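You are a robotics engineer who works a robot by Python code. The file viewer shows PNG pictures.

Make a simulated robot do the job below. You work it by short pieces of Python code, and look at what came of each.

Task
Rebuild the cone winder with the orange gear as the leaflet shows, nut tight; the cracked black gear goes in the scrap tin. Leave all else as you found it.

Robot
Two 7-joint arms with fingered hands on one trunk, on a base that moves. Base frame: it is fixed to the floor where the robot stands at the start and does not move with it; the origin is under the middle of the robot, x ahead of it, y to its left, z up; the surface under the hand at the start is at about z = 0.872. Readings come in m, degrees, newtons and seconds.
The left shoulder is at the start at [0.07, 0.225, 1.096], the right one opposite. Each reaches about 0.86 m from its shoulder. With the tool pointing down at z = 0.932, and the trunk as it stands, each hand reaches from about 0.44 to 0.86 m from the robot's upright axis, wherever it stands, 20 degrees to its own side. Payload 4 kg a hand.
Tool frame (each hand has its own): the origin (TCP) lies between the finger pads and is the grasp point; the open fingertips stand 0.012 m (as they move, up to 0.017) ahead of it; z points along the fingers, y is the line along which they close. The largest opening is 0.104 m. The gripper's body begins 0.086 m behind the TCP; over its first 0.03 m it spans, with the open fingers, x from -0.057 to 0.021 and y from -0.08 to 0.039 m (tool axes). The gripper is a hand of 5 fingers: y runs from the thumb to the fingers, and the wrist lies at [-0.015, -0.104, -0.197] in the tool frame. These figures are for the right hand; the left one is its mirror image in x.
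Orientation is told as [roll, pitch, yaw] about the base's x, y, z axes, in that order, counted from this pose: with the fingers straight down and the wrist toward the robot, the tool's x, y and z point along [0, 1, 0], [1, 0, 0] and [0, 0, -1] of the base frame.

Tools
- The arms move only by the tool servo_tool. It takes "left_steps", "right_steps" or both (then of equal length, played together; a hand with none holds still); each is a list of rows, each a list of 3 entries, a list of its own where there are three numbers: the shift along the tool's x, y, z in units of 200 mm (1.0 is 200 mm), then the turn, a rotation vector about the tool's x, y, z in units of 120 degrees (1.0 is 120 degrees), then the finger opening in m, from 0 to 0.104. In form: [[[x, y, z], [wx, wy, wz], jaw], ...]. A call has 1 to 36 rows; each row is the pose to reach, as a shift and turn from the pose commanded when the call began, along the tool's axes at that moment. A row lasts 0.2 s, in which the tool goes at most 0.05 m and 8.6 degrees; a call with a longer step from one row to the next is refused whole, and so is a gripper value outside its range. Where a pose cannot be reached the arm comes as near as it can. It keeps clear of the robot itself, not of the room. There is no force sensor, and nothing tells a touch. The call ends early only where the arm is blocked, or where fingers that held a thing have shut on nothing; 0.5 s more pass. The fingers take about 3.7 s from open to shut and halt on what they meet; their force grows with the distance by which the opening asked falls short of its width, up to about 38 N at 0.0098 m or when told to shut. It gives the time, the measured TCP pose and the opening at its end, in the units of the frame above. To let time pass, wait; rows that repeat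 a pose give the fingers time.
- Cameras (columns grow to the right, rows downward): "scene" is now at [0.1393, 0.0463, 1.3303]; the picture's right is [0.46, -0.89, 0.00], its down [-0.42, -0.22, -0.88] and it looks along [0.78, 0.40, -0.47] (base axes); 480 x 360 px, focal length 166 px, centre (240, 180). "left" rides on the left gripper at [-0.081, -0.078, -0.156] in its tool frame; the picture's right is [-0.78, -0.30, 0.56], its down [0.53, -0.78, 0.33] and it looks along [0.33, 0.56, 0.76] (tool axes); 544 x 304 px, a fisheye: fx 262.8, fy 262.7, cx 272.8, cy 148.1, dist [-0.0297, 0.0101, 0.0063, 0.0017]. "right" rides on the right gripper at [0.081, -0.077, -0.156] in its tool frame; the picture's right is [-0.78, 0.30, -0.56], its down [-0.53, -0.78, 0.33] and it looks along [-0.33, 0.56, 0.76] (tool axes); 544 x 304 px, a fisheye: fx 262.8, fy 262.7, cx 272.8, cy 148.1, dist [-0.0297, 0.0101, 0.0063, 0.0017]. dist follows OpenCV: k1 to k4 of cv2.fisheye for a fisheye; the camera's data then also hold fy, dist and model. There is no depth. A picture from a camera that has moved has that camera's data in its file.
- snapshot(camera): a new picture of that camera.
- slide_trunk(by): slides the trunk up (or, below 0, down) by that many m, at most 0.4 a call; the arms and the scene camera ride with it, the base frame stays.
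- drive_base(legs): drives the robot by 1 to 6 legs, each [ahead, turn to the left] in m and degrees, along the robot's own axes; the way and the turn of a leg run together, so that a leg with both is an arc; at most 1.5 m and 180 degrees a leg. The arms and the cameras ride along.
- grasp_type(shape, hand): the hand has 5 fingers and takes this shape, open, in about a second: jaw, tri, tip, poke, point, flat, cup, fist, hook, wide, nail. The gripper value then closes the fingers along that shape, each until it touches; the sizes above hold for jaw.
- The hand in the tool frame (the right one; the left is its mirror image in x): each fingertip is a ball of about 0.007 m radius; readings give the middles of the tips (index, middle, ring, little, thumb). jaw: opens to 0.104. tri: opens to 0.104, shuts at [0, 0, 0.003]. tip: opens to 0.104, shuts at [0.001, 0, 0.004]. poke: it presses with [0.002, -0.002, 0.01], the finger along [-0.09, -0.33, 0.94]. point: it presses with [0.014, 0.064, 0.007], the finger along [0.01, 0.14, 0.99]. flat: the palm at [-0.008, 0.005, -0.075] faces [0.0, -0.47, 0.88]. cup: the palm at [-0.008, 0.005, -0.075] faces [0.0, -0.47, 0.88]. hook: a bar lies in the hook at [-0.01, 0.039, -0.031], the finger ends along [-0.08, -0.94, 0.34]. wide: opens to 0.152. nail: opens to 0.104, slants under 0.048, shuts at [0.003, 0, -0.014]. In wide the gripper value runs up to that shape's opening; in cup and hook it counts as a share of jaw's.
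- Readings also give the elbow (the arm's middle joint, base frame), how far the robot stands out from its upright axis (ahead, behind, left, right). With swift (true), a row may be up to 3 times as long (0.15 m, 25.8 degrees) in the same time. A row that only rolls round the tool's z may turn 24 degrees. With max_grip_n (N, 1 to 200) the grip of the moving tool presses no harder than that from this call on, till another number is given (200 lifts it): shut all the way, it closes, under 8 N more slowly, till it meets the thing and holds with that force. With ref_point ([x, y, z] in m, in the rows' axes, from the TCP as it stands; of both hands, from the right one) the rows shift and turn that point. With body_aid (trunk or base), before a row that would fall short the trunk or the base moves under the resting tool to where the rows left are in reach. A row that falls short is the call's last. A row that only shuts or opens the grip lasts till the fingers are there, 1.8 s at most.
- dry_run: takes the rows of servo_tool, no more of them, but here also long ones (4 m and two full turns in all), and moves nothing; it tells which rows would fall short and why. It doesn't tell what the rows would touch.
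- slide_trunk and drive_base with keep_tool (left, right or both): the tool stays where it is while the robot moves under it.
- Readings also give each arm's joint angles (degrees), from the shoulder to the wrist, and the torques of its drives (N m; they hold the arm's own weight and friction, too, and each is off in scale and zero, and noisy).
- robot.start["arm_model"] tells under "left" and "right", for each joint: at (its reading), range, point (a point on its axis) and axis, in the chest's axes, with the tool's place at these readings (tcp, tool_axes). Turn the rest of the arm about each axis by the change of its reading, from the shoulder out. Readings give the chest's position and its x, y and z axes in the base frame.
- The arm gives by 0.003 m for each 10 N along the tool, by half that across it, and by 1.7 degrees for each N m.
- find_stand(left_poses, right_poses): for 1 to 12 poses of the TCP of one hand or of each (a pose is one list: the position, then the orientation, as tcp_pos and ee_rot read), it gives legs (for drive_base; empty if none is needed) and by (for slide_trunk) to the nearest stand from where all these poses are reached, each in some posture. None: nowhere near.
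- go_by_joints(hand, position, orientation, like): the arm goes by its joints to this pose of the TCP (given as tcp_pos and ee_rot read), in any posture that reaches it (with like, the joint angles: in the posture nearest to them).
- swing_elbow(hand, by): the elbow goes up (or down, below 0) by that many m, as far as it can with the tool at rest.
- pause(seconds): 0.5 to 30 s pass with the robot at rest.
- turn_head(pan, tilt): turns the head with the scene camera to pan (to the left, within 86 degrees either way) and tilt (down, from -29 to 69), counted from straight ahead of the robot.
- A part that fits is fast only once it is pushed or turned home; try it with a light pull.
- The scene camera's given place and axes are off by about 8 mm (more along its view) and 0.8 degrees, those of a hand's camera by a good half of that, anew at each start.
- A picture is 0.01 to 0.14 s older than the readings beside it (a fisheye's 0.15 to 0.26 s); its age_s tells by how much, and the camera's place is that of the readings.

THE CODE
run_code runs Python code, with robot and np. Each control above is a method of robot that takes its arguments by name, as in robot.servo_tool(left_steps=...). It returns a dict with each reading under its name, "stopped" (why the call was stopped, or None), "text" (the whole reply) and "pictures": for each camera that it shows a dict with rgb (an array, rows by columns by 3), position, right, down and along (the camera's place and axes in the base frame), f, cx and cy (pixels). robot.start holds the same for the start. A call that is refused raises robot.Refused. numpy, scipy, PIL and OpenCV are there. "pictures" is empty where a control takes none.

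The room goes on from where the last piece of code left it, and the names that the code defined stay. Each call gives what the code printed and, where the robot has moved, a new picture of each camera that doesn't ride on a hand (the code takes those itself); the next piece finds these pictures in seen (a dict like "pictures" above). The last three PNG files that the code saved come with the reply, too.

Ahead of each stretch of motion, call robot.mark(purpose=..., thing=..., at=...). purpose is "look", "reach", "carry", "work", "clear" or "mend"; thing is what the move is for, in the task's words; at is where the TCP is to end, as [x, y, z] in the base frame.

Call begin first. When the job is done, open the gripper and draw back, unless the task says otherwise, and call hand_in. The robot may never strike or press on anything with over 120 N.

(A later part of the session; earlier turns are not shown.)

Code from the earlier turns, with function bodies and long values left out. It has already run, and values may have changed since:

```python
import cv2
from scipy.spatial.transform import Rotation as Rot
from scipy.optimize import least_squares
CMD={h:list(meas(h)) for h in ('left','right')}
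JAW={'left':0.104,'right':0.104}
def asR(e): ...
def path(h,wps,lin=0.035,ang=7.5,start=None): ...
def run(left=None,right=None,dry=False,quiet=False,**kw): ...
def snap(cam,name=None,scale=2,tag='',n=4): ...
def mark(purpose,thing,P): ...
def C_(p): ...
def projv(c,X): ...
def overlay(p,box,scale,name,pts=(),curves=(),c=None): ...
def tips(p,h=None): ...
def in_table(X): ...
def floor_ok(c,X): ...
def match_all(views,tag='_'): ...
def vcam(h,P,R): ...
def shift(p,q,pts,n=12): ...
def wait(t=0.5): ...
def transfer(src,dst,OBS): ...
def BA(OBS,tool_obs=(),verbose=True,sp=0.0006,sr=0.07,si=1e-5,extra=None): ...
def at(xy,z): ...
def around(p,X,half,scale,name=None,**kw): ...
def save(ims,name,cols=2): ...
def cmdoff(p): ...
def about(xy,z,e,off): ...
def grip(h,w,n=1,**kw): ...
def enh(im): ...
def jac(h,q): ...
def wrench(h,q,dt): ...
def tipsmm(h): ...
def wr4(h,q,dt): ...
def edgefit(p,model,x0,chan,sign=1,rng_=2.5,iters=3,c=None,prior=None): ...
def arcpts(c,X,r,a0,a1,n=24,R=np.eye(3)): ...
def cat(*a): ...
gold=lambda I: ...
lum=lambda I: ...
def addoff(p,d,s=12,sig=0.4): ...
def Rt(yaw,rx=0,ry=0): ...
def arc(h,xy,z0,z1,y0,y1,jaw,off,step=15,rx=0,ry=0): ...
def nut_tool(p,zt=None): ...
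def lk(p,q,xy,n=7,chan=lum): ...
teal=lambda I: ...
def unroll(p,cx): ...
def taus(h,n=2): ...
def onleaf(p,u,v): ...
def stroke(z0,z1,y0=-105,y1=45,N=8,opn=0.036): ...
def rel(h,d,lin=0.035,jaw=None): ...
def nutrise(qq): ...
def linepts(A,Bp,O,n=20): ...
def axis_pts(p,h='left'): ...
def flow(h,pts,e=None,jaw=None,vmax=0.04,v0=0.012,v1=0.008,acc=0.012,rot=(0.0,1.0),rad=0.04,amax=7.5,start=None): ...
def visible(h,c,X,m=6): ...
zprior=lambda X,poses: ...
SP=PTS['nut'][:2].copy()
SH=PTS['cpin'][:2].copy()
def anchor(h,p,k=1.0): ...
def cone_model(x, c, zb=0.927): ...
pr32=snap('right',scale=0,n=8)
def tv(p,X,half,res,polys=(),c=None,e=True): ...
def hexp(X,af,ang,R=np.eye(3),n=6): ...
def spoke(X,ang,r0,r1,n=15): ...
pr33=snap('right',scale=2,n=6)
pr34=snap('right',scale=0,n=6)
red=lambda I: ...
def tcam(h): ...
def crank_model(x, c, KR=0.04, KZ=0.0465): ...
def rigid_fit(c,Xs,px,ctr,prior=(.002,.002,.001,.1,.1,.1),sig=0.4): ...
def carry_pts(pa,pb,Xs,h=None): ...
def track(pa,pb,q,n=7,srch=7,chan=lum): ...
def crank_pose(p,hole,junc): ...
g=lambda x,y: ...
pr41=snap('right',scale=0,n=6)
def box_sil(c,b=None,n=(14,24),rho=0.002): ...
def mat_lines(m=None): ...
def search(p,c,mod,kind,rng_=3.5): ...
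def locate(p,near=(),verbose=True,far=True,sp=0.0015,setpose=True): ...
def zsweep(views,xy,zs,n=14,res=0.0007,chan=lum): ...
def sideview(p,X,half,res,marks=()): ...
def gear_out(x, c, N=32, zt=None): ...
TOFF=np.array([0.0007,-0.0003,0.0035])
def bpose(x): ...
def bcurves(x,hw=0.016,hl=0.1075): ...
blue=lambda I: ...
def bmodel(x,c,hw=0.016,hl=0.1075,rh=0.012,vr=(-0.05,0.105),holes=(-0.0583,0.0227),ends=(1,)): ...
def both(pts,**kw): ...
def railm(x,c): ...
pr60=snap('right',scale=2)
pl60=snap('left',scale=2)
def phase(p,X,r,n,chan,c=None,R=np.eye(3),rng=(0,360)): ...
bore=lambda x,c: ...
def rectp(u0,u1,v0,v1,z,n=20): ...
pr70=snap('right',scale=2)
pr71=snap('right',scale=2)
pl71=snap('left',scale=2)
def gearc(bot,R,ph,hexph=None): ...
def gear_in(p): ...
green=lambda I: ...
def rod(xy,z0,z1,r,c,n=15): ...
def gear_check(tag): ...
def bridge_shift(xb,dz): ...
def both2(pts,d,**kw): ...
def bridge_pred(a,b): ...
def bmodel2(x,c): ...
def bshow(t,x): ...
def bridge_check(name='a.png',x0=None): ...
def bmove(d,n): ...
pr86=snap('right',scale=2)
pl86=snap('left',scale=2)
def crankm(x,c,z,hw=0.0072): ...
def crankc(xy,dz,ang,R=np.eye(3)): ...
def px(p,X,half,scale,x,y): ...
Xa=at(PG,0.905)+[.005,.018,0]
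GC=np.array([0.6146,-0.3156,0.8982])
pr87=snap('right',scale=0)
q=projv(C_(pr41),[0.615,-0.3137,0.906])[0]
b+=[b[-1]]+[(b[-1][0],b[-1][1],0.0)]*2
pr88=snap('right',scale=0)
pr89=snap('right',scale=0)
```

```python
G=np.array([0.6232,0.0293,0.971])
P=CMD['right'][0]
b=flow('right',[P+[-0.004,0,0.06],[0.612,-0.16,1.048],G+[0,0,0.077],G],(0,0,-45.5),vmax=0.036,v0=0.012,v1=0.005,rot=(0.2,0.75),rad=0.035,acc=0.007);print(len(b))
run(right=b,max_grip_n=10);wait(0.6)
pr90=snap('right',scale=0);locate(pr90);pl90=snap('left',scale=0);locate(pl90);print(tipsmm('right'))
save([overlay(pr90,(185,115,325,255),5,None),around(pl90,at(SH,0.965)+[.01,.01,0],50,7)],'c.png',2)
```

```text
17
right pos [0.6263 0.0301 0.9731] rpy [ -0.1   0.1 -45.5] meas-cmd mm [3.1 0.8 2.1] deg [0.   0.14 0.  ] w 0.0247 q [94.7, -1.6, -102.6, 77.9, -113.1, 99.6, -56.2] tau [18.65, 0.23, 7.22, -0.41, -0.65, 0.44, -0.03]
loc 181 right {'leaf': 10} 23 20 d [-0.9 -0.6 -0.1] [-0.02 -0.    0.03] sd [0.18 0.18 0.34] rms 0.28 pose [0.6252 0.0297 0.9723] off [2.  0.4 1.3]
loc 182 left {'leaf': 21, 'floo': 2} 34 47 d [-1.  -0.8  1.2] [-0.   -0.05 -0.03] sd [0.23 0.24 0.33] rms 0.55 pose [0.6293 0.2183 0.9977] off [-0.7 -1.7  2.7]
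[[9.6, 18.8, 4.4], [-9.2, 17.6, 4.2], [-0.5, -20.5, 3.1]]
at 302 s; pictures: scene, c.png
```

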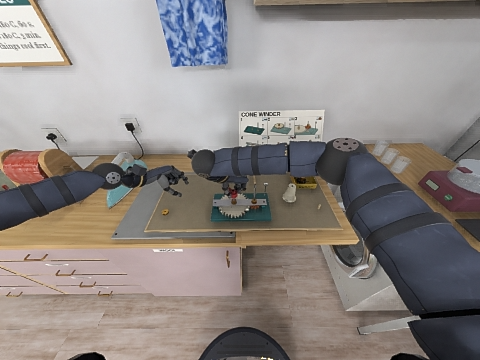

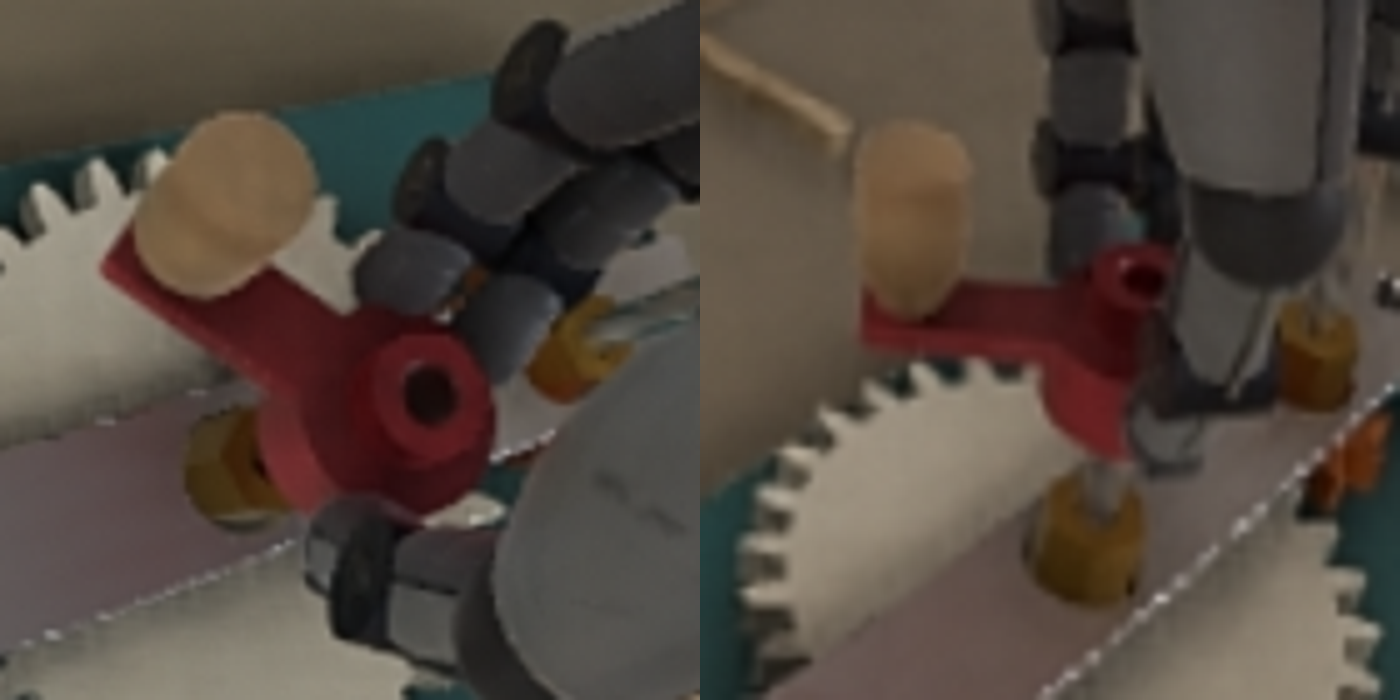

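```python
def cylsil(c,O,R,ctr,r,z0,z1,n=8):
    """side lines, far top arc and near bottom arc of an upright cylinder in the frame O,R"""
    A=O+R@np.array([ctr[0],ctr[1],z0]);Bq=O+R@np.array([ctr[0],ctr[1],z1]);d=R.T@(c['position']-A);az=np.arctan2(d[1],d[0]);al=np.arccos(min(r/np.hypot(d[0],d[1]),1));L=[]
    for s in (-1,1):
        o=R@np.array([np.cos(az+s*al),np.sin(az+s*al),0]);L.append(linepts(A+r*o,Bq+r*o,o,n))
    al=np.degrees(al)
    return cat(*L,arcpts(c,A,r,-al,al,16,R),arcpts(c,Bq,r,al,360-al,20,R))
def cpose(x): return np.array(x[:3]),Rot.from_rotvec([x[3],x[4],0]).as_matrix()@Rot.from_rotvec([0,0,x[5]]).as_matrix()
CG=np.array([.0150,.0170,.0255,.0044,.0075,.0475,.0115,.038,.0088,.046])  # rh,h1,h2,bore,hw,len,armbot,koff,rk,kz
def crank_edges(x,g,c):
    O,R=cpose(x);rh,h1,h2,rb,hw,ln,ab,ko,rk,kz=g;T=lambda *p:O+R@np.array(p);d=R.T@(c['position']-O)
    P=[(cylsil(c,O,R,(0,0),rh,0,h1),'r'),(cylsil(c,O,R,(ko,0),rk,h1,kz),'t'),(tuple(np.array(a)*s for a,s in zip(arcpts(c,T(0,0,h2),rb,-180,180,16,R),(1,1,-1))),'b')]
    for s in (-1,1):
        z=ab if s*d[1]>hw else h1;P.append((linepts(T(.018,s*hw,z),T(ln-.001,s*hw,z),s*R[:,1],14),'r'))
    z=ab if d[0]>ln else h1;P.append((linepts(T(ln,-hw+.001,z),T(ln,hw-.001,z),R[:,0],8),'r'))
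    return cat(*[p[0] for p in P]),np.concatenate([[p[1]]*len(p[0][0]) for p in P])
def cedge(p,c,E,cl,rng_,okf):
    I=cv2.GaussianBlur(p['rgb'].astype(np.float32),(0,0),0.5);X_,Tn,O=E;q=projv(c,X_);t=projv(c,X_+1e-4*Tn)-q;n=np.c_[t[:,1],-t[:,0]];n/=np.linalg.norm(n,axis=1)[:,None]
    n*=np.sign(np.sum(n*(projv(c,X_+1e-4*O)-q),1))[:,None];ts=np.arange(-rng_,rng_+.01,.1)
    S=lambda d:cv2.remap(I,(q[:,:1]+n[:,:1]*(ts+d)).astype(np.float32),(q[:,1:]+n[:,1:]*(ts+d)).astype(np.float32),cv2.INTER_CUBIC)
    g=np.linalg.norm(S(-.7)-S(.7),axis=2);ok=okf(S(-1.6),S(1.6),cl);k=(g*ok).argmax(1);i=np.arange(len(k))
    km=np.clip(k-1,0,len(ts)-1);kp=np.clip(k+1,0,len(ts)-1)
    w=(k>0)&(k<len(ts)-1)&ok[i,k]&(g[i,k]>10)&(g[i,k]>=g[i,km])&(g[i,k]>=g[i,kp])
    return q+n*ts[k][:,None],n,w*1.0
def crank_ok(a,b,cl):
    rr=lambda I:I[...,1]/np.maximum(I[...,0],1);isr=lambda I:(rr(I)<0.5)&(I[...,2]>0.75*I[...,1]);ist=lambda I:(rr(I)>0.55)&(rr(I)<0.85)&(I[...,2]<0.62*I[...,0])&(I[...,0]>80)
    c=cl[:,None];return np.where(c=='r',isr(a)&~isr(b)&~(ist(b)&(rr(b)<0.76))&~((b[...,2]>0.93*b[...,0])&(np.abs(rr(b)-1)<0.2)),np.where(c=='t',ist(a)&(b[...,0]<a[...,0]+60),isr(a)&(b[...,0]<a[...,0])))
def crank_fit(groups,g,freeg=False,rngs=(4,3,2,1.5),pri=(.004,.004,.004,.15,.15,.15)):
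    xs=[np.array(x,float) for _,x,_ in groups];g=np.array(g);g0=g.copy();x0=[x.copy() for x in xs]
    for rg in rngs:
        T=[[(C_(p),cedge(p,C_(p),*crank_edges(x,g,C_(p)),rg,crank_ok)) for p in ps] for (ps,_,_),x in zip(groups,xs)]
        def f(y):
            gg=y[6*len(xs):] if freeg else g;r=[]
            for j,Tj in enumerate(T):
                x=y[6*j:6*j+6]
                r+=[np.sum((projv(c,crank_edges(x,gg,c)[0][0])-e)*n,1)*w for c,(e,n,w) in Tj]
            r=np.concatenate(r)/0.35;r=np.sign(r)*np.sqrt(np.log1p(r*r))
            return np.concatenate([r]+[(y[6*j:6*j+6]-x0[j])/np.array(groups[j][2] or pri) for j in range(len(T))]+([(gg-g0)/.0015] if freeg else []))
        s=least_squares(f,np.concatenate(xs+([g] if freeg else [])),x_scale=1e-3);xs=[s.x[6*j:6*j+6] for j in range(len(xs))]
        if freeg: g=s.x[6*len(xs):]
    sd=np.sqrt(np.diag(np.linalg.inv(s.jac.T@s.jac)))
    for j,x in enumerate(xs): print('bottom',x[:3],'tilt',np.round(np.degrees(x[3:5]),1),'arm',round(np.degrees(x[5]),1),'sd',np.round(np.degrees(sd[6*j+3:6*j+6]),2),[int(t[1][2].sum()) for t in T[j]])
    print('rms',np.sqrt(np.mean(s.fun[s.fun!=0]**2)));return xs,g
fixed=(.002,.002,.0015,.003,.003,.1)
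xs,CG2=crank_fit([([pr33],[*SH,0.9205,0,0,np.radians(42)],(.0003,.0003,.002,.005,.005,.1)),([pr86,pr87,pr41,pl71],[0.615,-0.3137,0.8812,0,0,np.radians(66)],(.002,.002,.0003,.003,.003,.1))],CG,True);print(np.round(CG2*1000,1))
(xc,),_=crank_fit([([pr90,pl90],[0.627,0.0315,0.956,0,0,np.radians(41)],None)],CG2)
sh=lambda p,x:around(p,cpose(x)[0]+cpose(x)[1]@[.015,0,.025],56,5,curves=[crank_edges(x,CG2,C_(p))[0][0]])
save([sh(pr33,xs[0]),sh(pr87,xs[1]),sh(pr90,xc),sh(pl90,xc)],'c.png',2)
```

```text
bottom [0.6252 0.0313 0.9204] tilt [-0.3  0.5] arm 41.5 sd [0.22 0.23 0.29] [96]
bottom [ 0.6147 -0.3134  0.8818] tilt [0.  0.1] arm 64.3 sd [0.15 0.14 0.22] [117, 103, 97, 110]
rms 0.9805658649686245
[15.7 17.9 25.1  4.8  6.4 46.1  7.4 39.5  8.6 42.8]
bottom [0.6256 0.0322 0.9581] tilt [-2.4  2. ] arm 37.3 sd [0.37 0.31 0.22] [77, 84]
rms 1.0118762028821093
at 302 s; pictures: c.png
```

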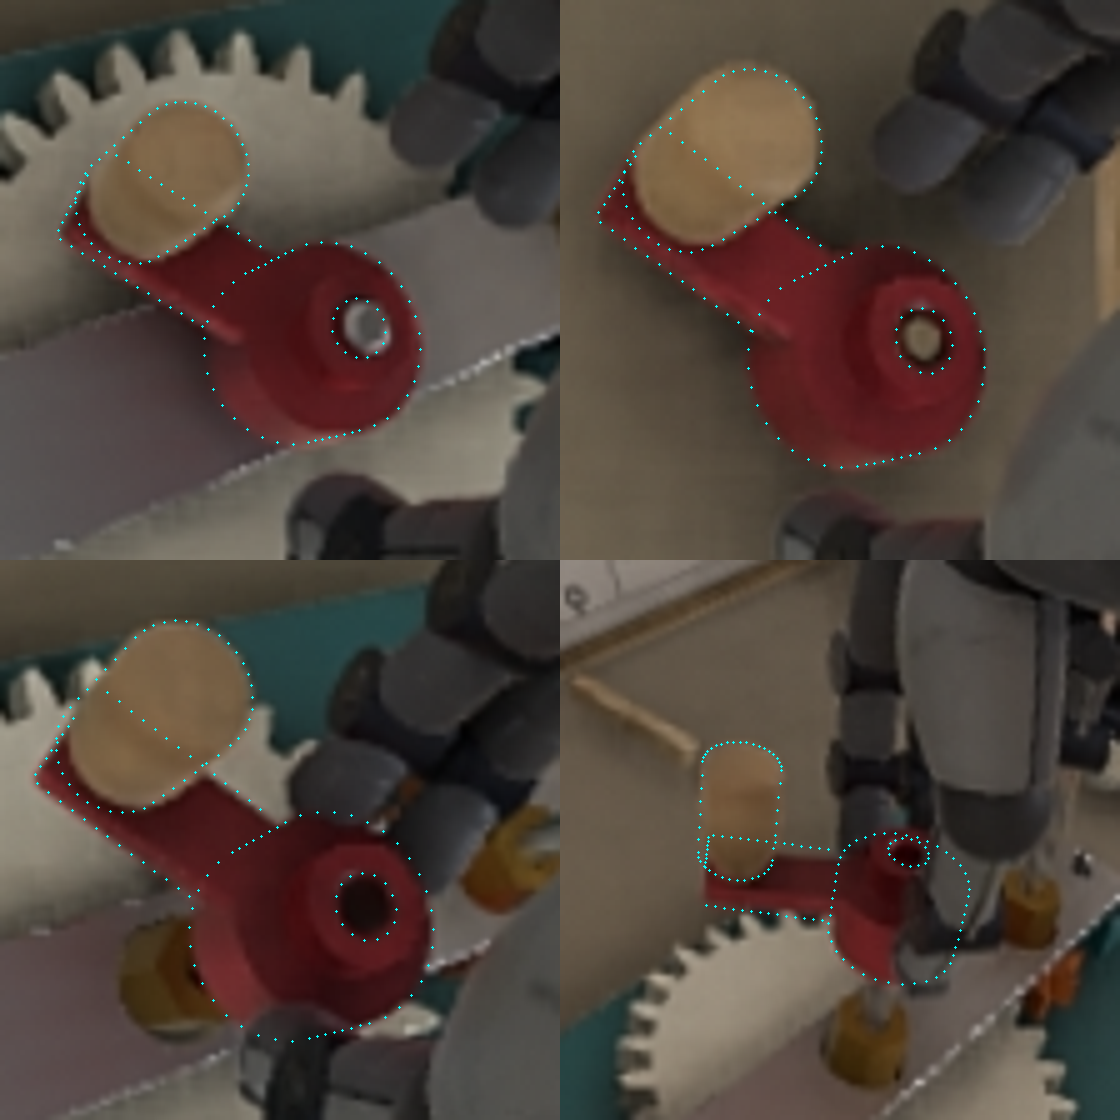

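```python
def crank_edges(x,g,c):
    O,R=cpose(x);rh,h1,h2,rb,hw,ln,ab,ko,rk,kz,atop,kb=g;T=lambda *p:O+R@np.array(p);d=R.T@(c['position']-O)
    P=[(cylsil(c,O,R,(0,0),rh,0,h1),'r'),(cylsil(c,O,R,(ko,0),rk,kb,kz),'t'),(tuple(np.array(a)*s for a,s in zip(arcpts(c,T(0,0,h2),rb,-180,180,16,R),(1,1,-1))),'b')]
    for s in (-1,1):
        z=ab if s*d[1]>hw else atop;P.append((linepts(T(.018,s*hw,z),T(ln-.001,s*hw,z),s*R[:,1],14),'r'))
    z=ab if d[0]>ln else atop;P.append((linepts(T(ln,-hw+.001,z),T(ln,hw-.001,z),R[:,0],8),'r'))
    return cat(*[p[0] for p in P]),np.concatenate([[p[1]]*len(p[0][0]) for p in P])
CG=np.array([.0157,.016,.0255,.0046,.007,.047,.0095,.039,.0086,.043,.0145,.0175])
xs,CG2=crank_fit([([pr33],[*SH,0.9205,0,0,np.radians(42)],(.0003,.0003,.002,.005,.005,.1)),([pr86,pr87,pr41,pl71,pl86],[0.615,-0.3137,0.8812,0,0,np.radians(65)],(.002,.002,.0003,.003,.003,.1)),([pr90,pl90],xc,None)],CG,True,rngs=(3,2,2,1.5));print(np.round(CG2*1000,1))
xc=xs[2]
crank_fit([([pr90],xc,(.002,.002,.001,.1,.1,.1))],CG2);crank_fit([([pr34],xs[0],(.0003,.0003,.0003,.03,.03,.1))],CG2)
save([sh(pr33,xs[0]),sh(pr87,xs[1]),sh(pr90,xc),sh(pl90,xc)],'c.png',2)
```

```text
bottom [0.6251 0.0309 0.9206] tilt [-0.3  0.1] arm 42.2 sd [0.22 0.22 0.26] [89]
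bottom [ 0.6148 -0.3137  0.8822] tilt [-0.1  0.2] arm 65.4 sd [0.15 0.14 0.18] [118, 115, 107, 111, 92]
bottom [0.6252 0.0313 0.957 ] tilt [-1.5  2.9] arm 38.3 sd [0.38 0.3  0.26] [87, 83]
rms 0.876209475102069
[15.9 16.4 24.2  4.6  7.5 46.9 10.6 40.2  8.9 43.  15.1 23.7]
bottom [0.6254 0.0309 0.9566] tilt [-2.1  2.5] arm 38.3 sd [0.39 0.3  0.2 ] [82]
rms 0.733523002015494
bottom [0.6252 0.0311 0.9198] tilt [ 1.2 -0.3] arm 39.1 sd [0.29 0.28 0.25] [95]
rms 0.8739505972925348
at 302 s; pictures: c.png
```

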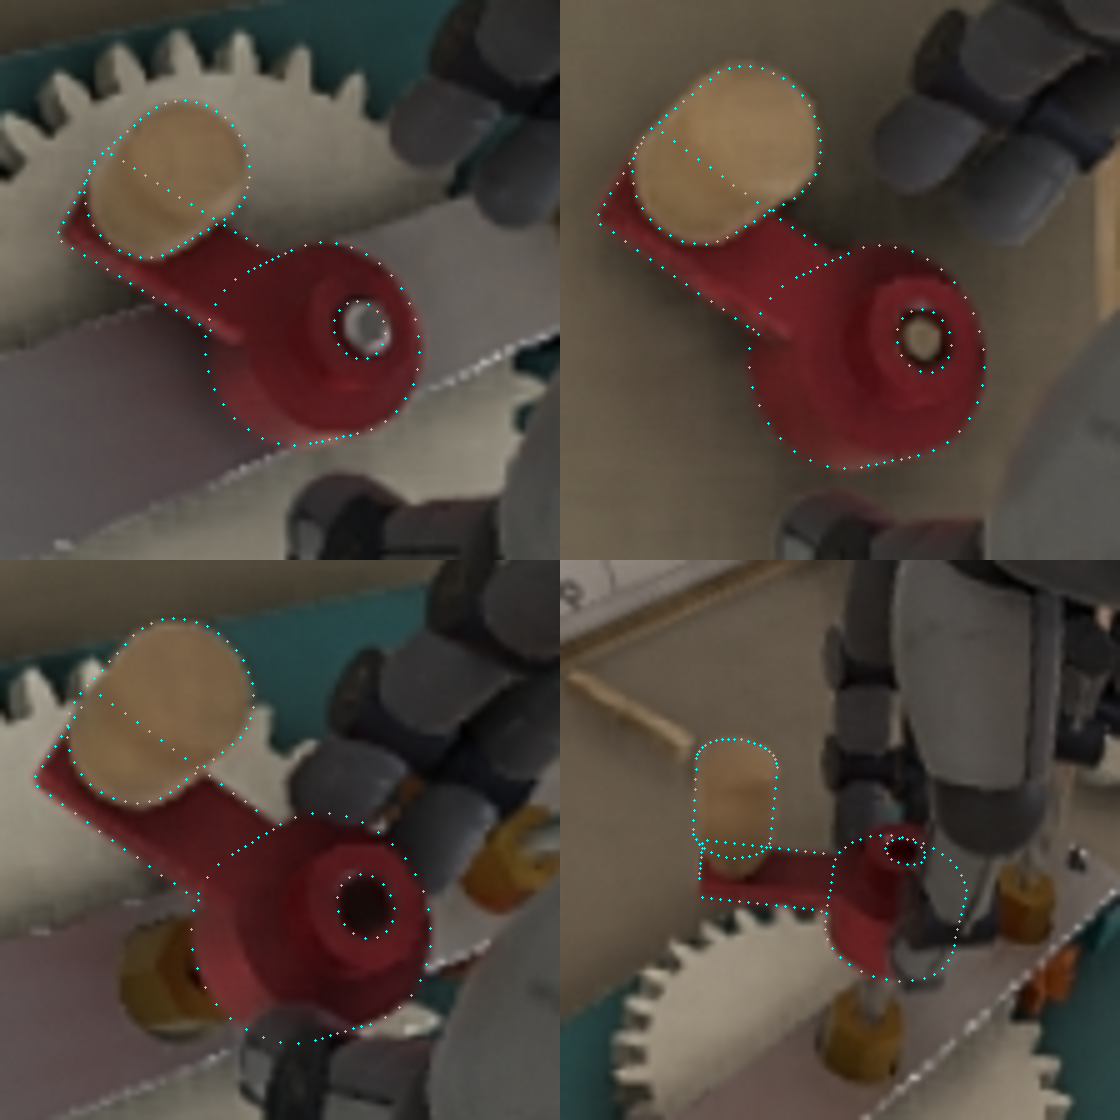

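```python
def crank_move(xc,z,ang=40.3,k=1.0,lin=0.005,kxy=1.0):
    O,R=cpose(xc);Rd=Rot.from_rotvec([0,0,np.radians(ang)]).as_matrix();dR=Rot.from_rotvec(k*Rot.from_matrix(Rd@R.T).as_rotvec()).as_matrix()
    mid=O+R[:,2]*0.010;tgt=np.r_[mid[:2]+kxy*(SH-mid[:2]),z+0.010];Pt=LASTR['pose'][0]
    Pn=tgt+dR@(Pt-mid)
    return path('right',[(CMD['right'][0]+Pn-Pt,dR@CMD['right'][1],None)],lin=lin)
def crank_check(xprev,pprev):
    a=snap('right',scale=0);locate(a);b=snap('left',scale=0);locate(b,verbose=False)
    O,R=cpose(xprev);O2=carry_pts(pprev,a,O)[0];R2=a['pose'][1]@pprev['pose'][1].T@R
    x0=[*O2,-R2[1,2],R2[0,2],np.arctan2(R2[1,0],R2[0,0])];print('pred',O2,np.round(np.degrees(x0[3:]),1),tipsmm('right'))
    (x,),_=crank_fit([([a,b],x0,None)],CG2,rngs=(3,2,1.5));save([sh(a,x),sh(b,x)],'c.png',2);return a,b,x
xc[3:5]=np.radians([-1.8,2.7]);LASTR=pr90
run(right=crank_move(xc,0.9405),max_grip_n=10);wait(0.5)
pr91,pl91,xc=crank_check(xc,pr90);LASTR=pr91
```

```text
right pos [0.6229 0.0278 0.9557] rpy [  2.9  -0.6 -43.6] meas-cmd mm [ 0.2 -1.2  1.3] deg [-0.2   0.2  -0.13] w 0.0241 q [93.5, 0.3, -104.2, 82.4, -116.6, 96.5, -52.9] tau [18.73, -0.29, 7.6, -0.49, -0.6, 0.36, -0.1]
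loc 183 right {'leaf': 10} 24 21 d [-0.4  0.4  0.3] [-0.06 -0.03  0.01] sd [0.17 0.16 0.34] rms 0.31 pose [0.6235 0.0281 0.9549] off [ 0.8 -0.8  0.5]
pred [0.6242 0.0302 0.9396] [-0.   0.1 40.2] [[9.6, 18.8, 4.4], [-9.2, 17.6, 4.2], [-0.5, -20.5, 3.1]]
bottom [0.6244 0.0301 0.9397] tilt [ 0.3 -0.4] arm 40.7 sd [0.31 0.28 0.2 ] [85, 94]
rms 0.8762075890606433
at 303 s; pictures: scene, c.png
```

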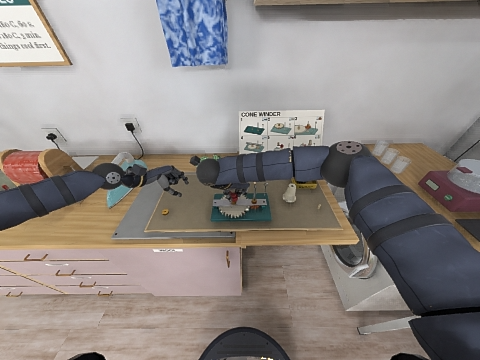

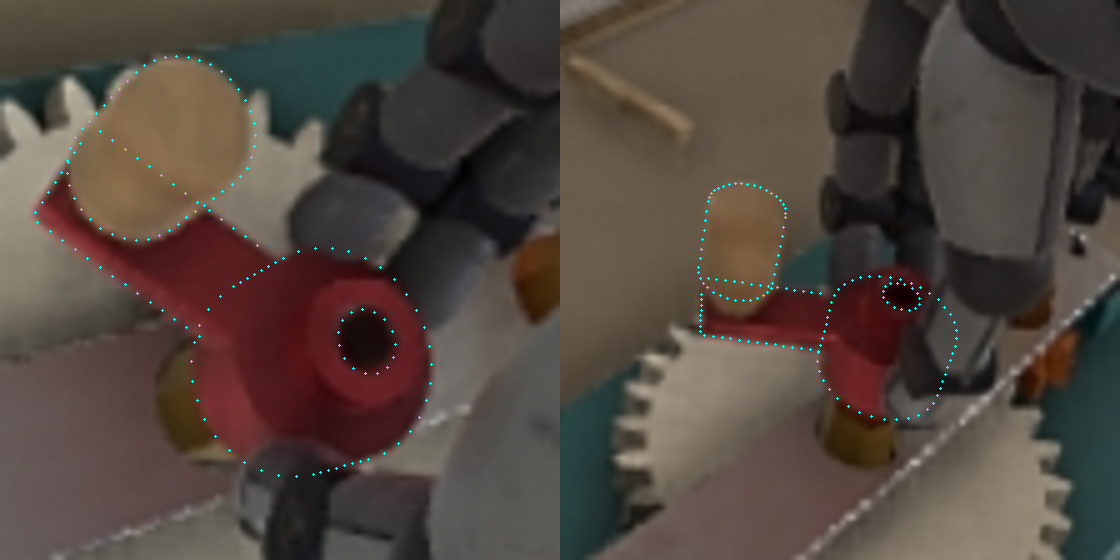

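```python
def steps(h,ds,**kw): return run(**{h:[(CMD[h][0]+np.array(x)/1000,CMD[h][1],JAW[h]) for x in ds]},**kw)
steps('right',[(0.8,1.0,-1),(0.8,1.0,-3),(0.8,1.0,-5.5),(0.8,1.0,-7.5)],max_grip_n=10);wait(0.5)
pr92,pl92,xc=crank_check(xc,pr91);LASTR=pr92
```

```text
right pos [0.6246 0.0291 0.9484] rpy [  3.1  -0.5 -43.6] meas-cmd mm [ 1.1 -0.8  1.5] deg [ 0.01  0.14 -0.13] w 0.024 q [92.8, -0.1, -104.6, 81.5, -117.0, 95.9, -52.8] tau [17.95, -1.23, 7.93, -0.72, -0.7, 0.06, -0.06]
loc 185 right {'leaf': 8} 25 24 d [-0.6  0.4 -0.8] [-0.05 -0.04 -0.  ] sd [0.16 0.15 0.29] rms 0.36 pose [0.6248 0.0291 0.9476] off [ 1.2 -0.9  0.7]
pred [0.6257 0.031  0.9324] [ 0.3 -0.4 40.7] [[9.6, 18.8, 4.4], [-9.3, 17.4, 4.2], [-0.5, -20.5, 3.1]]
bottom [0.6257 0.0304 0.932 ] tilt [ 0.  -0.8] arm 40.9 sd [0.3  0.29 0.2 ] [96, 91]
rms 0.8407942026553654
at 305 s; pictures: scene, c.png
```

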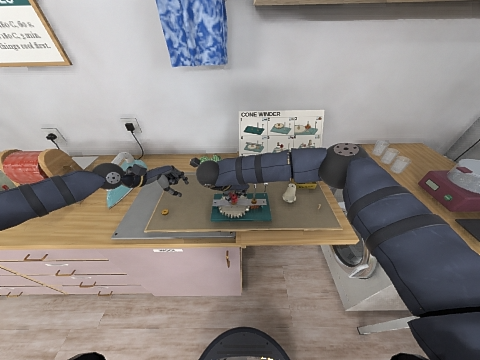

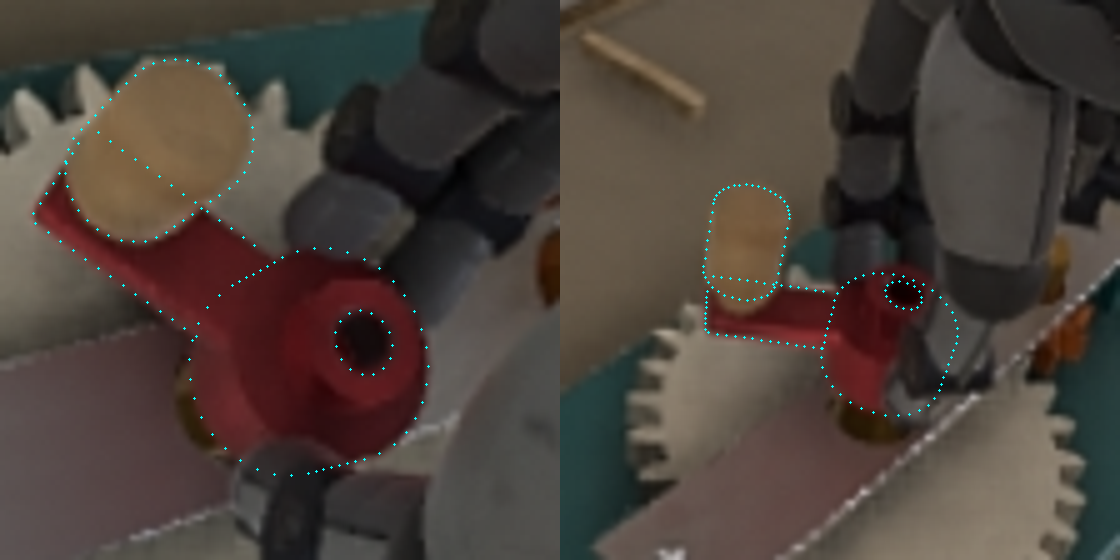

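```python
steps('right',[(-0.4,0.4,-2),(-0.4,0.4,-4),(-0.4,0.4,-6)],max_grip_n=10);wait(0.5)
pr93,pl93,xc=crank_check(xc,pr92);LASTR=pr93
```

```text
right pos [0.6247 0.0307 0.9422] rpy [  3.1  -0.4 -43.6] meas-cmd mm [1.6 0.3 1.3] deg [ 0.08  0.21 -0.13] w 0.0237 q [92.3, -0.3, -105.1, 81.2, -117.4, 95.4, -52.6] tau [18.24, -1.84, 8.03, -0.46, -0.75, -0.23, 0.09]
loc 187 right {'leaf': 8} 26 25 d [-0.5 -0.9 -0.3] [-0.06 -0.02  0.01] sd [0.15 0.14 0.26] rms 0.37 pose [0.6248 0.0293 0.9412] off [ 1.7 -1.   0.3]
pred [0.6257 0.0307 0.9256] [ 0.1 -0.9 40.9] [[9.6, 18.8, 4.4], [-9.3, 17.4, 4.2], [-0.5, -20.5, 3.1]]
bottom [0.6257 0.0309 0.9261] tilt [ 1.5 -1.2] arm 41.5 sd [0.25 0.23 0.19] [92, 100]
rms 0.7591165929665986
at 306 s; pictures: scene, c.png
```

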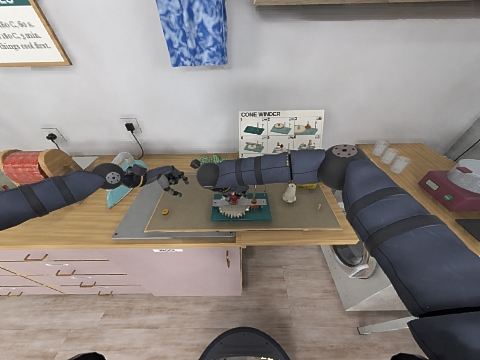

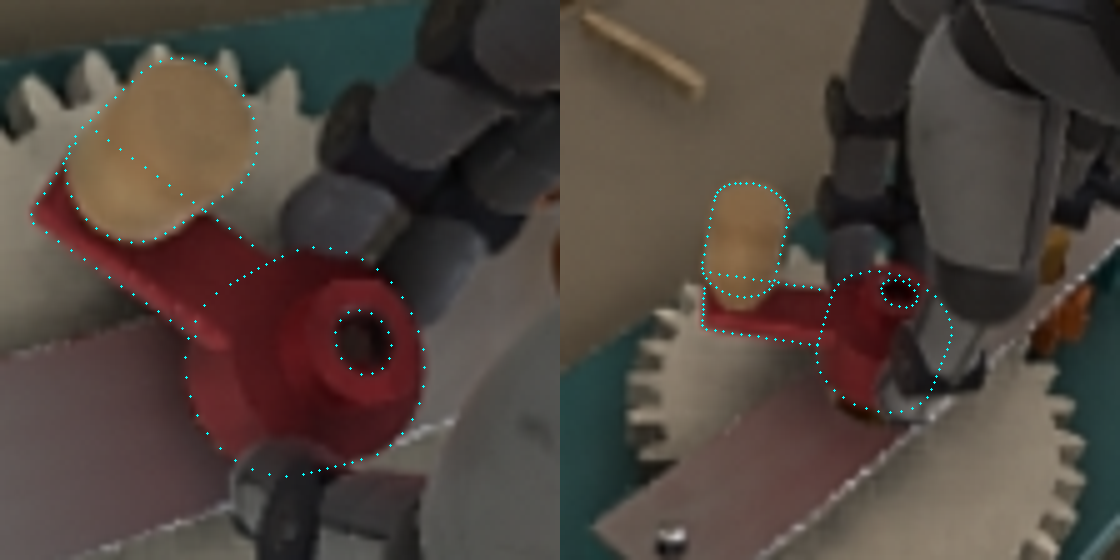

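```python
steps('right',[(-0.3,0.3,-2.5),(-0.3,0.4,-5),(-0.3,0.4,-7),(-0.3,0.4,-7)],max_grip_n=10)
mark('clear','crank',[0.625,0.03,1.04])
grip('right',0.05)
pr94=snap('right',scale=0);locate(pr94);pl94=snap('left',scale=0);locate(pl94,verbose=False)
(xc,),_=crank_fit([([pr94,pl94],[*SH,0.9205,0,0,np.radians(41)],None)],CG2,rngs=(3,2,1.5))
Xs_=at(SH,0.94)+[.008,.008,0]
save([around(p,Xs_,45,6) for p in (pr34,pr94,pl94)],'c.png',3)
```

```text
right pos [0.6242 0.0305 0.9365] rpy [  3.1  -0.5 -43.7] meas-cmd mm [ 1.3 -0.2  2.6] deg [ 0.01  0.14 -0.23] w 0.0238 q [91.7, -0.4, -105.5, 81.2, -117.8, 95.1, -52.1] tau [17.73, -2.46, 7.66, 0.7, -0.45, -0.17, -0.02]
right pos [0.6239 0.0317 0.9361] rpy [  3.   -0.4 -43.6] meas-cmd mm [1.  1.  2.2] deg [ 0.01  0.28 -0.13] w 0.0496 q [91.7, -0.4, -105.5, 81.3, -117.9, 95.1, -52.0] tau [18.33, -0.01, 7.36, -0.83, -0.67, 0.41, -0.03]
loc 189 right {'leaf': 5} 27 24 d [-1.3 -0.8 -0.6] [-0.02 -0.04  0.01] sd [0.15 0.14 0.27] rms 0.36 pose [0.6232 0.0305 0.9346] off [ 0.4 -0.3  0.7]
bottom [0.6252 0.0301 0.9192] tilt [0.2 0.2] arm 44.1 sd [0.24 0.26 0.2 ] [93, 85]
rms 0.8200075537760233
at 309 s; pictures: scene, c.png
```

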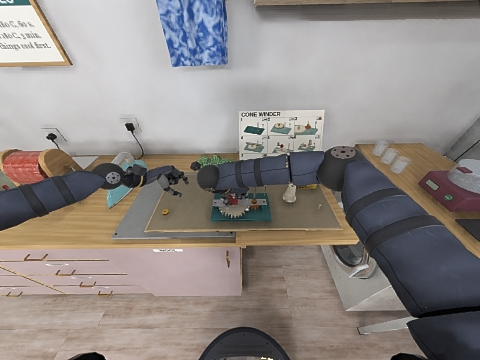

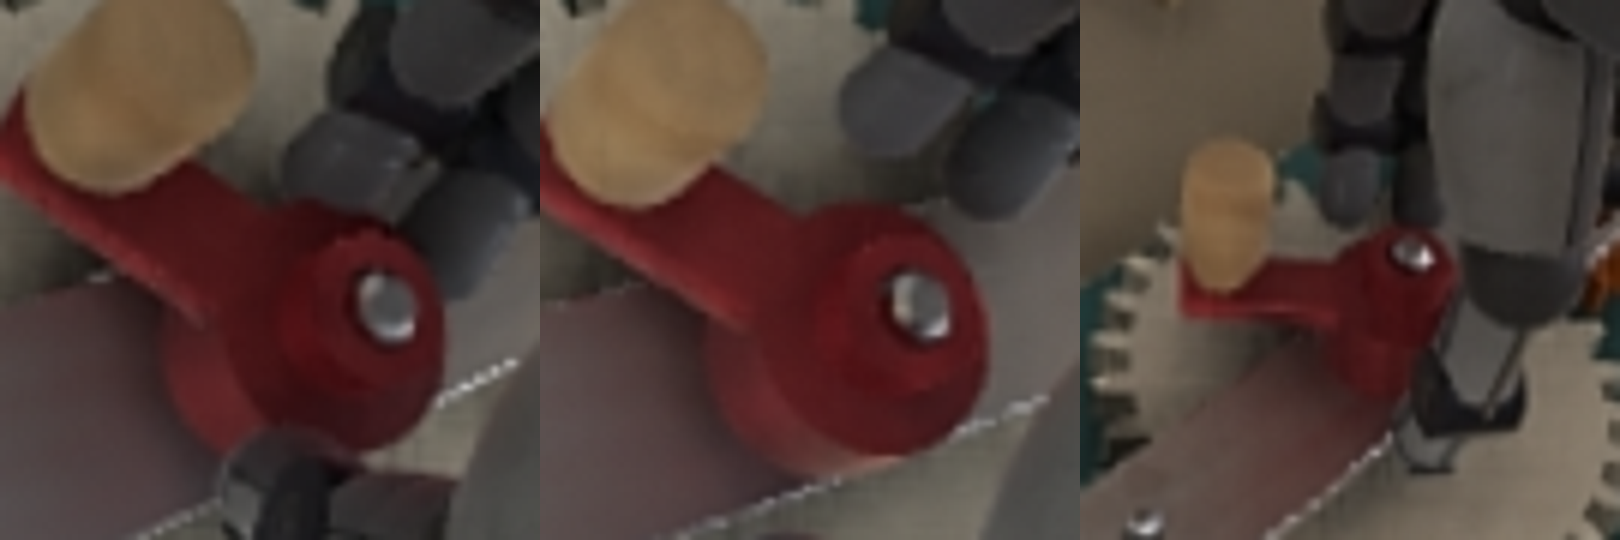

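```python
xk,e=edgefit([pr86,pr87,pr71,pl71,pr60,pr70],bore,[0.669,-0.205,0.9635,0.0047],lum,sign=-1,rng_=3.5,iters=4);print(xk,e)
CN=xk[:2].copy();EC=(0,0,-5)
GK=about(CN,0.936,EC,TOFF)
mark('reach','cone',GK)
P=CMD['right'][0];b=flow('right',[P+[0,0,0.108],GK+[-0.008,0.04,0.103],GK+[0,0,0.075],GK+[0,0,0.042]],EC,0.052,vmax=0.036,v0=0.01,v1=0.007,rot=(0.35,0.9),rad=0.03,acc=0.008);print(len(b))
run(right=b);wait(0.5)
pr95=snap('right',scale=2);locate(pr95);pl95=snap('left',scale=2);locate(pl95)
```

```text
[ 0.6681 -0.2048  0.9624  0.0044] 0.7592041942755969
14
right pos [ 0.6673 -0.2058  0.9829] rpy [ 0.2  0.2 -5.1] meas-cmd mm [-1.1 -0.2  1.4] deg [ 0.22  0.18 -0.1 ] w 0.0512 q [97.7, 45.5, -104.8, 101.9, -121.8, 64.0, -108.5] tau [17.04, -1.86, 8.77, -0.58, -0.74, -0.2, -0.05]
loc 191 right {'leaf': 23} 34 16 d [ 0.8  0.9 -1. ] [-0.03 -0.01 -0.07] sd [0.14 0.14 0.22] rms 0.35 pose [ 0.6684 -0.2048  0.9819] off [0.  0.8 0.4]
loc 192 left {'leaf': 22, 'floo': 2} 48 44 d [-0.6 -1.   0.7] [-0.01 -0.01 -0.06] sd [0.23 0.23 0.32] rms 0.52 pose [0.6292 0.218  0.9977] off [-0.8 -2.   2.7]
at 313 s; pictures: scene, right.png, left.png
```

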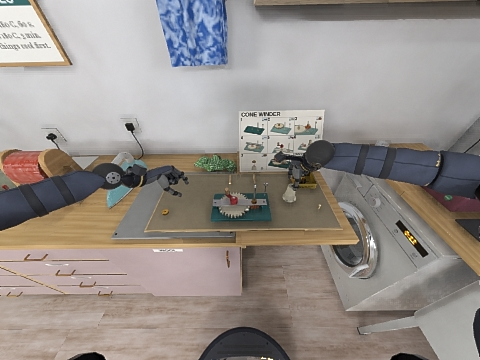

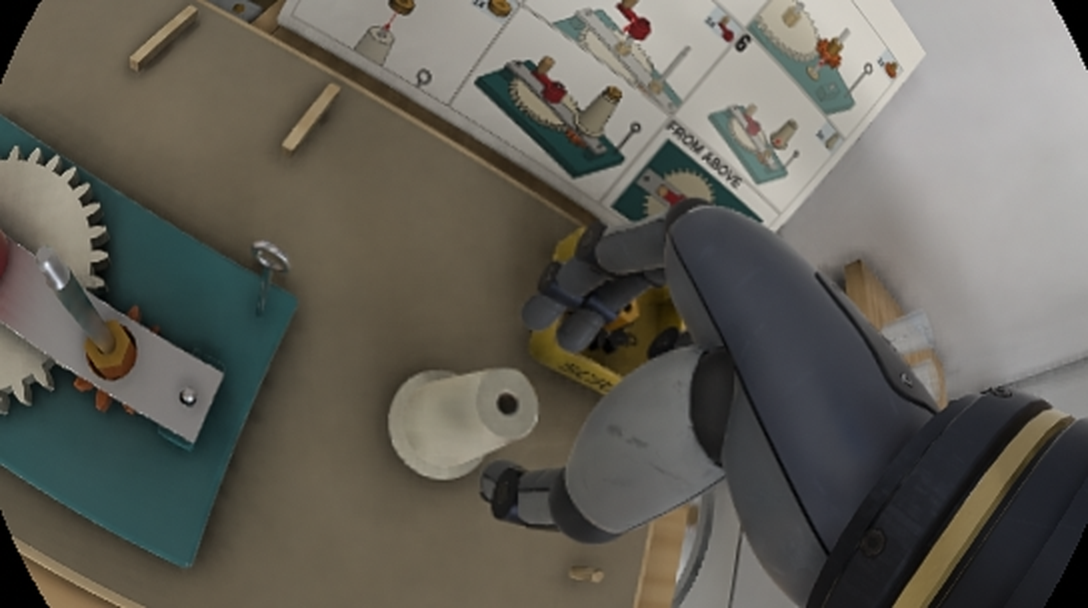

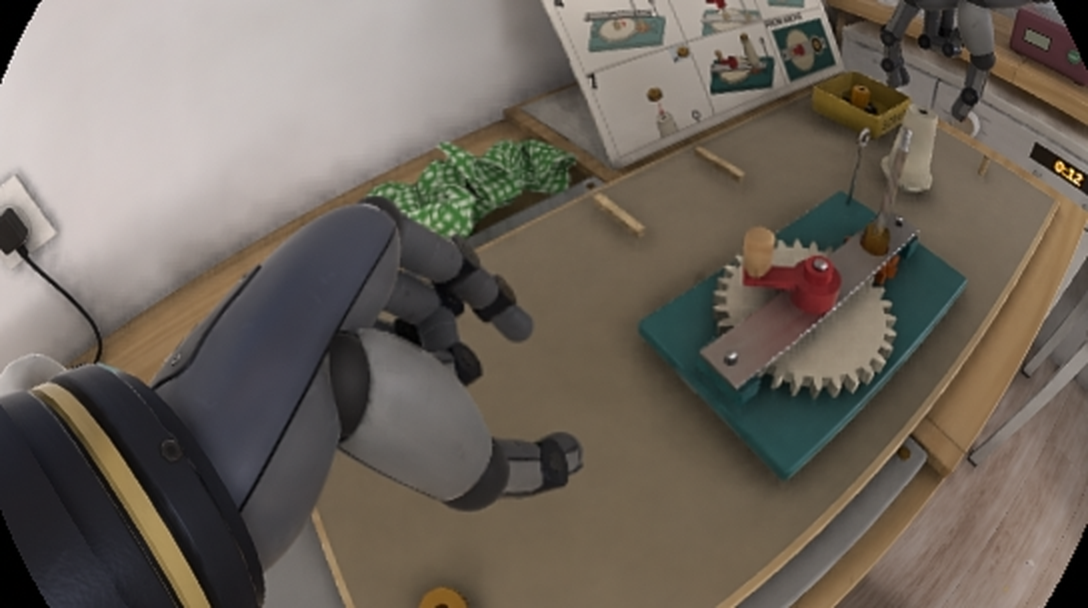

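```python
def kpose(x): return np.array(x[:3]),Rot.from_rotvec([x[3],x[4],0]).as_matrix()
def conem(x,g,c,sides=(0.1,0.9),fl=(-80,80),topa=(115,245)):
    """x: bottom centre, tilt; g: height, top r, bore r, flange r, flange z, body r at z=0.012"""
    O,R=kpose(x);H,rt,rb,rf,zf,r0=g;T=lambda z:O+R[:,2]*z
    b=arcpts(c,T(H),rb,-180,180,20,R);L=[(b[0],b[1],-b[2]),arcpts(c,T(zf),rf,*fl,30,R)]
    if topa: L.append(arcpts(c,T(H),rt,*topa,16,R))
    if sides:
        k=(r0-rt)/(H-0.012);za=H+rt/k;d=R.T@(c['position']-O);az=np.arctan2(d[1],d[0]);al=np.arccos(np.clip(k*(za-d[2])/np.hypot(d[0],d[1]),-1,1))
        for s in (-1,1):
            o=R@np.array([np.cos(az+s*al),np.sin(az+s*al),0]);A=T(.012)+r0*o;Bq=T(H)+rt*o;L.append(linepts(A+(Bq-A)*sides[0],A+(Bq-A)*sides[1],o,12))
    return cat(*L)
y,e=edgefit([pr95,pr86,pr87,pl71,pr60,pl60],lambda y,c:conem([y[0],y[1],0.8812,0,0],y[2:],c,sides=(0.4,0.9)),[0.6685,-0.205,0.082,.014,.0047,.0275,.006,.022],lum,sign=1,rng_=2.5,iters=4);print(y,e)
KG=y[2:];CN=y[:2]
y1,e=edgefit(pr95,lambda y,c:conem([y[0],y[1],0.8812,0,0],KG,c,sides=(0.4,0.9)),CN,lum,sign=1,rng_=2.5,iters=4);print(y1,e)
ims=[around(p,at(CN,0.92),54,5,curves=[conem([*CN,.8812,0,0],KG,C_(p))[0]]) for p in (pr95,pr87,pl71)]
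def hexm(x,c,z=0.93,af=0.0183,sides=range(6)):
    L=[]
    for k in sides:
        a=x[2]+np.radians(30+60*k);o=np.array([np.cos(a),np.sin(a),0]);t=np.array([-o[1],o[0],0]);M=at(x[:2],z)+o*af/2;L.append(linepts(M-t*.004,M+t*.004,o,7))
    return cat(*L)
ims+=[cv2.resize(tv(p,at(SP,z),0.027,0.0001,cv),(540,540)) for p,z,cv in ((pr95,0.93,[hexp(at(SP,0.93),.0183,0,n=4)]),(pr95,0.9105,gearc(at(SP,0.8987),np.eye(3),0)[:1]),(pl95,0.93,[hexp(at(SP,0.93),.0183,0,n=4)]))]
save(ims,'c.png',3)
print('big',phase(pl95,at(SH,0.9105),[.059,.061],30,green,rng=(144,216)),phase(pl86,at(SH,0.9105),[.059,.061],30,green,rng=(144,216)))
```

```text
[ 0.6679 -0.2041  0.0821  0.0146  0.0045  0.0279  0.0141  0.0231] 0.4037476390597586
[ 0.6678 -0.2039] 0.24288860202302523
big (4.21, 41.6) (4.2, 39.3)
at 313 s; pictures: c.png
```

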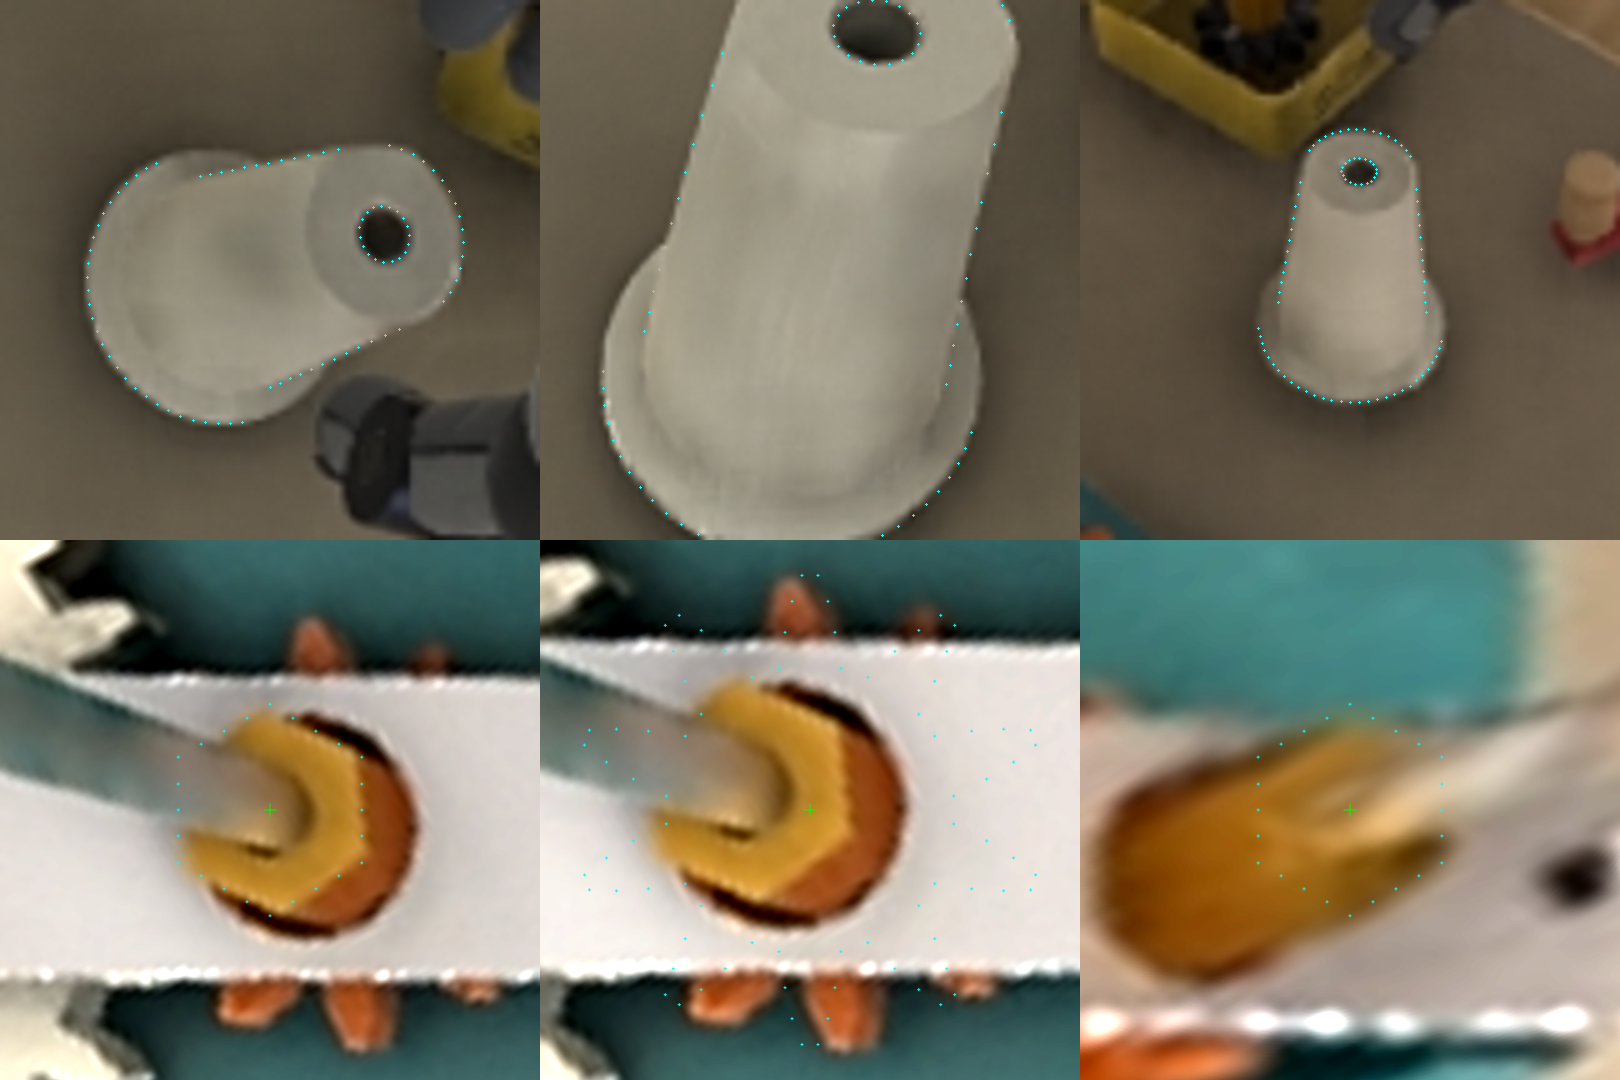

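```python
anchor('right',pr95);CN=np.array([0.6678,-0.204]);GK=about(CN,0.9365,EC,TOFF)
run(right=flow('right',[GK],jaw=0.049,vmax=0.012,v0=0.008,v1=0.003,acc=0.004));wait(0.5)
pr96=snap('right',scale=0);locate(pr96);t=tips(pr96);print((t[0]+t[1])/4+t[4]/2)
y1,e=edgefit(pr96,lambda y,c:conem([y[0],y[1],0.8812,0,0],KG,c,sides=None,topa=None,fl=(-80,40)),CN,lum,sign=1,rng_=2.5,iters=4);print(y1,e)
save([around(p,at(CN,0.93),65,5,curves=[conem([*CN,.8812,0,0],KG,C_(p))[0]]) for p in (pr96,pr32)],'c.png',2)
```

```text
right pos [ 0.6696 -0.2066  0.9395] rpy [ 0.2  0.2 -5.2] meas-cmd mm [ 1.6 -1.9 -0.5] deg [ 0.22  0.18 -0.2 ] w 0.0489 q [93.0, 44.8, -106.2, 100.6, -126.9, 60.8, -105.7] tau [16.44, -1.72, 8.19, -0.06, -0.67, -0.2, -0.06]
loc 193 right {'leaf': 21} 32 12 d [-0.   0.9 -0.5] [-0.04 -0.05 -0.12] sd [0.12 0.11 0.2 ] rms 0.4 pose [ 0.6693 -0.2054  0.9389] off [ 1.3 -0.7 -1.1]
[ 0.669  -0.2056  0.9354]
[ 0.6676 -0.2036] 0.3610581418836473
at 314 s; pictures: scene, c.png
```

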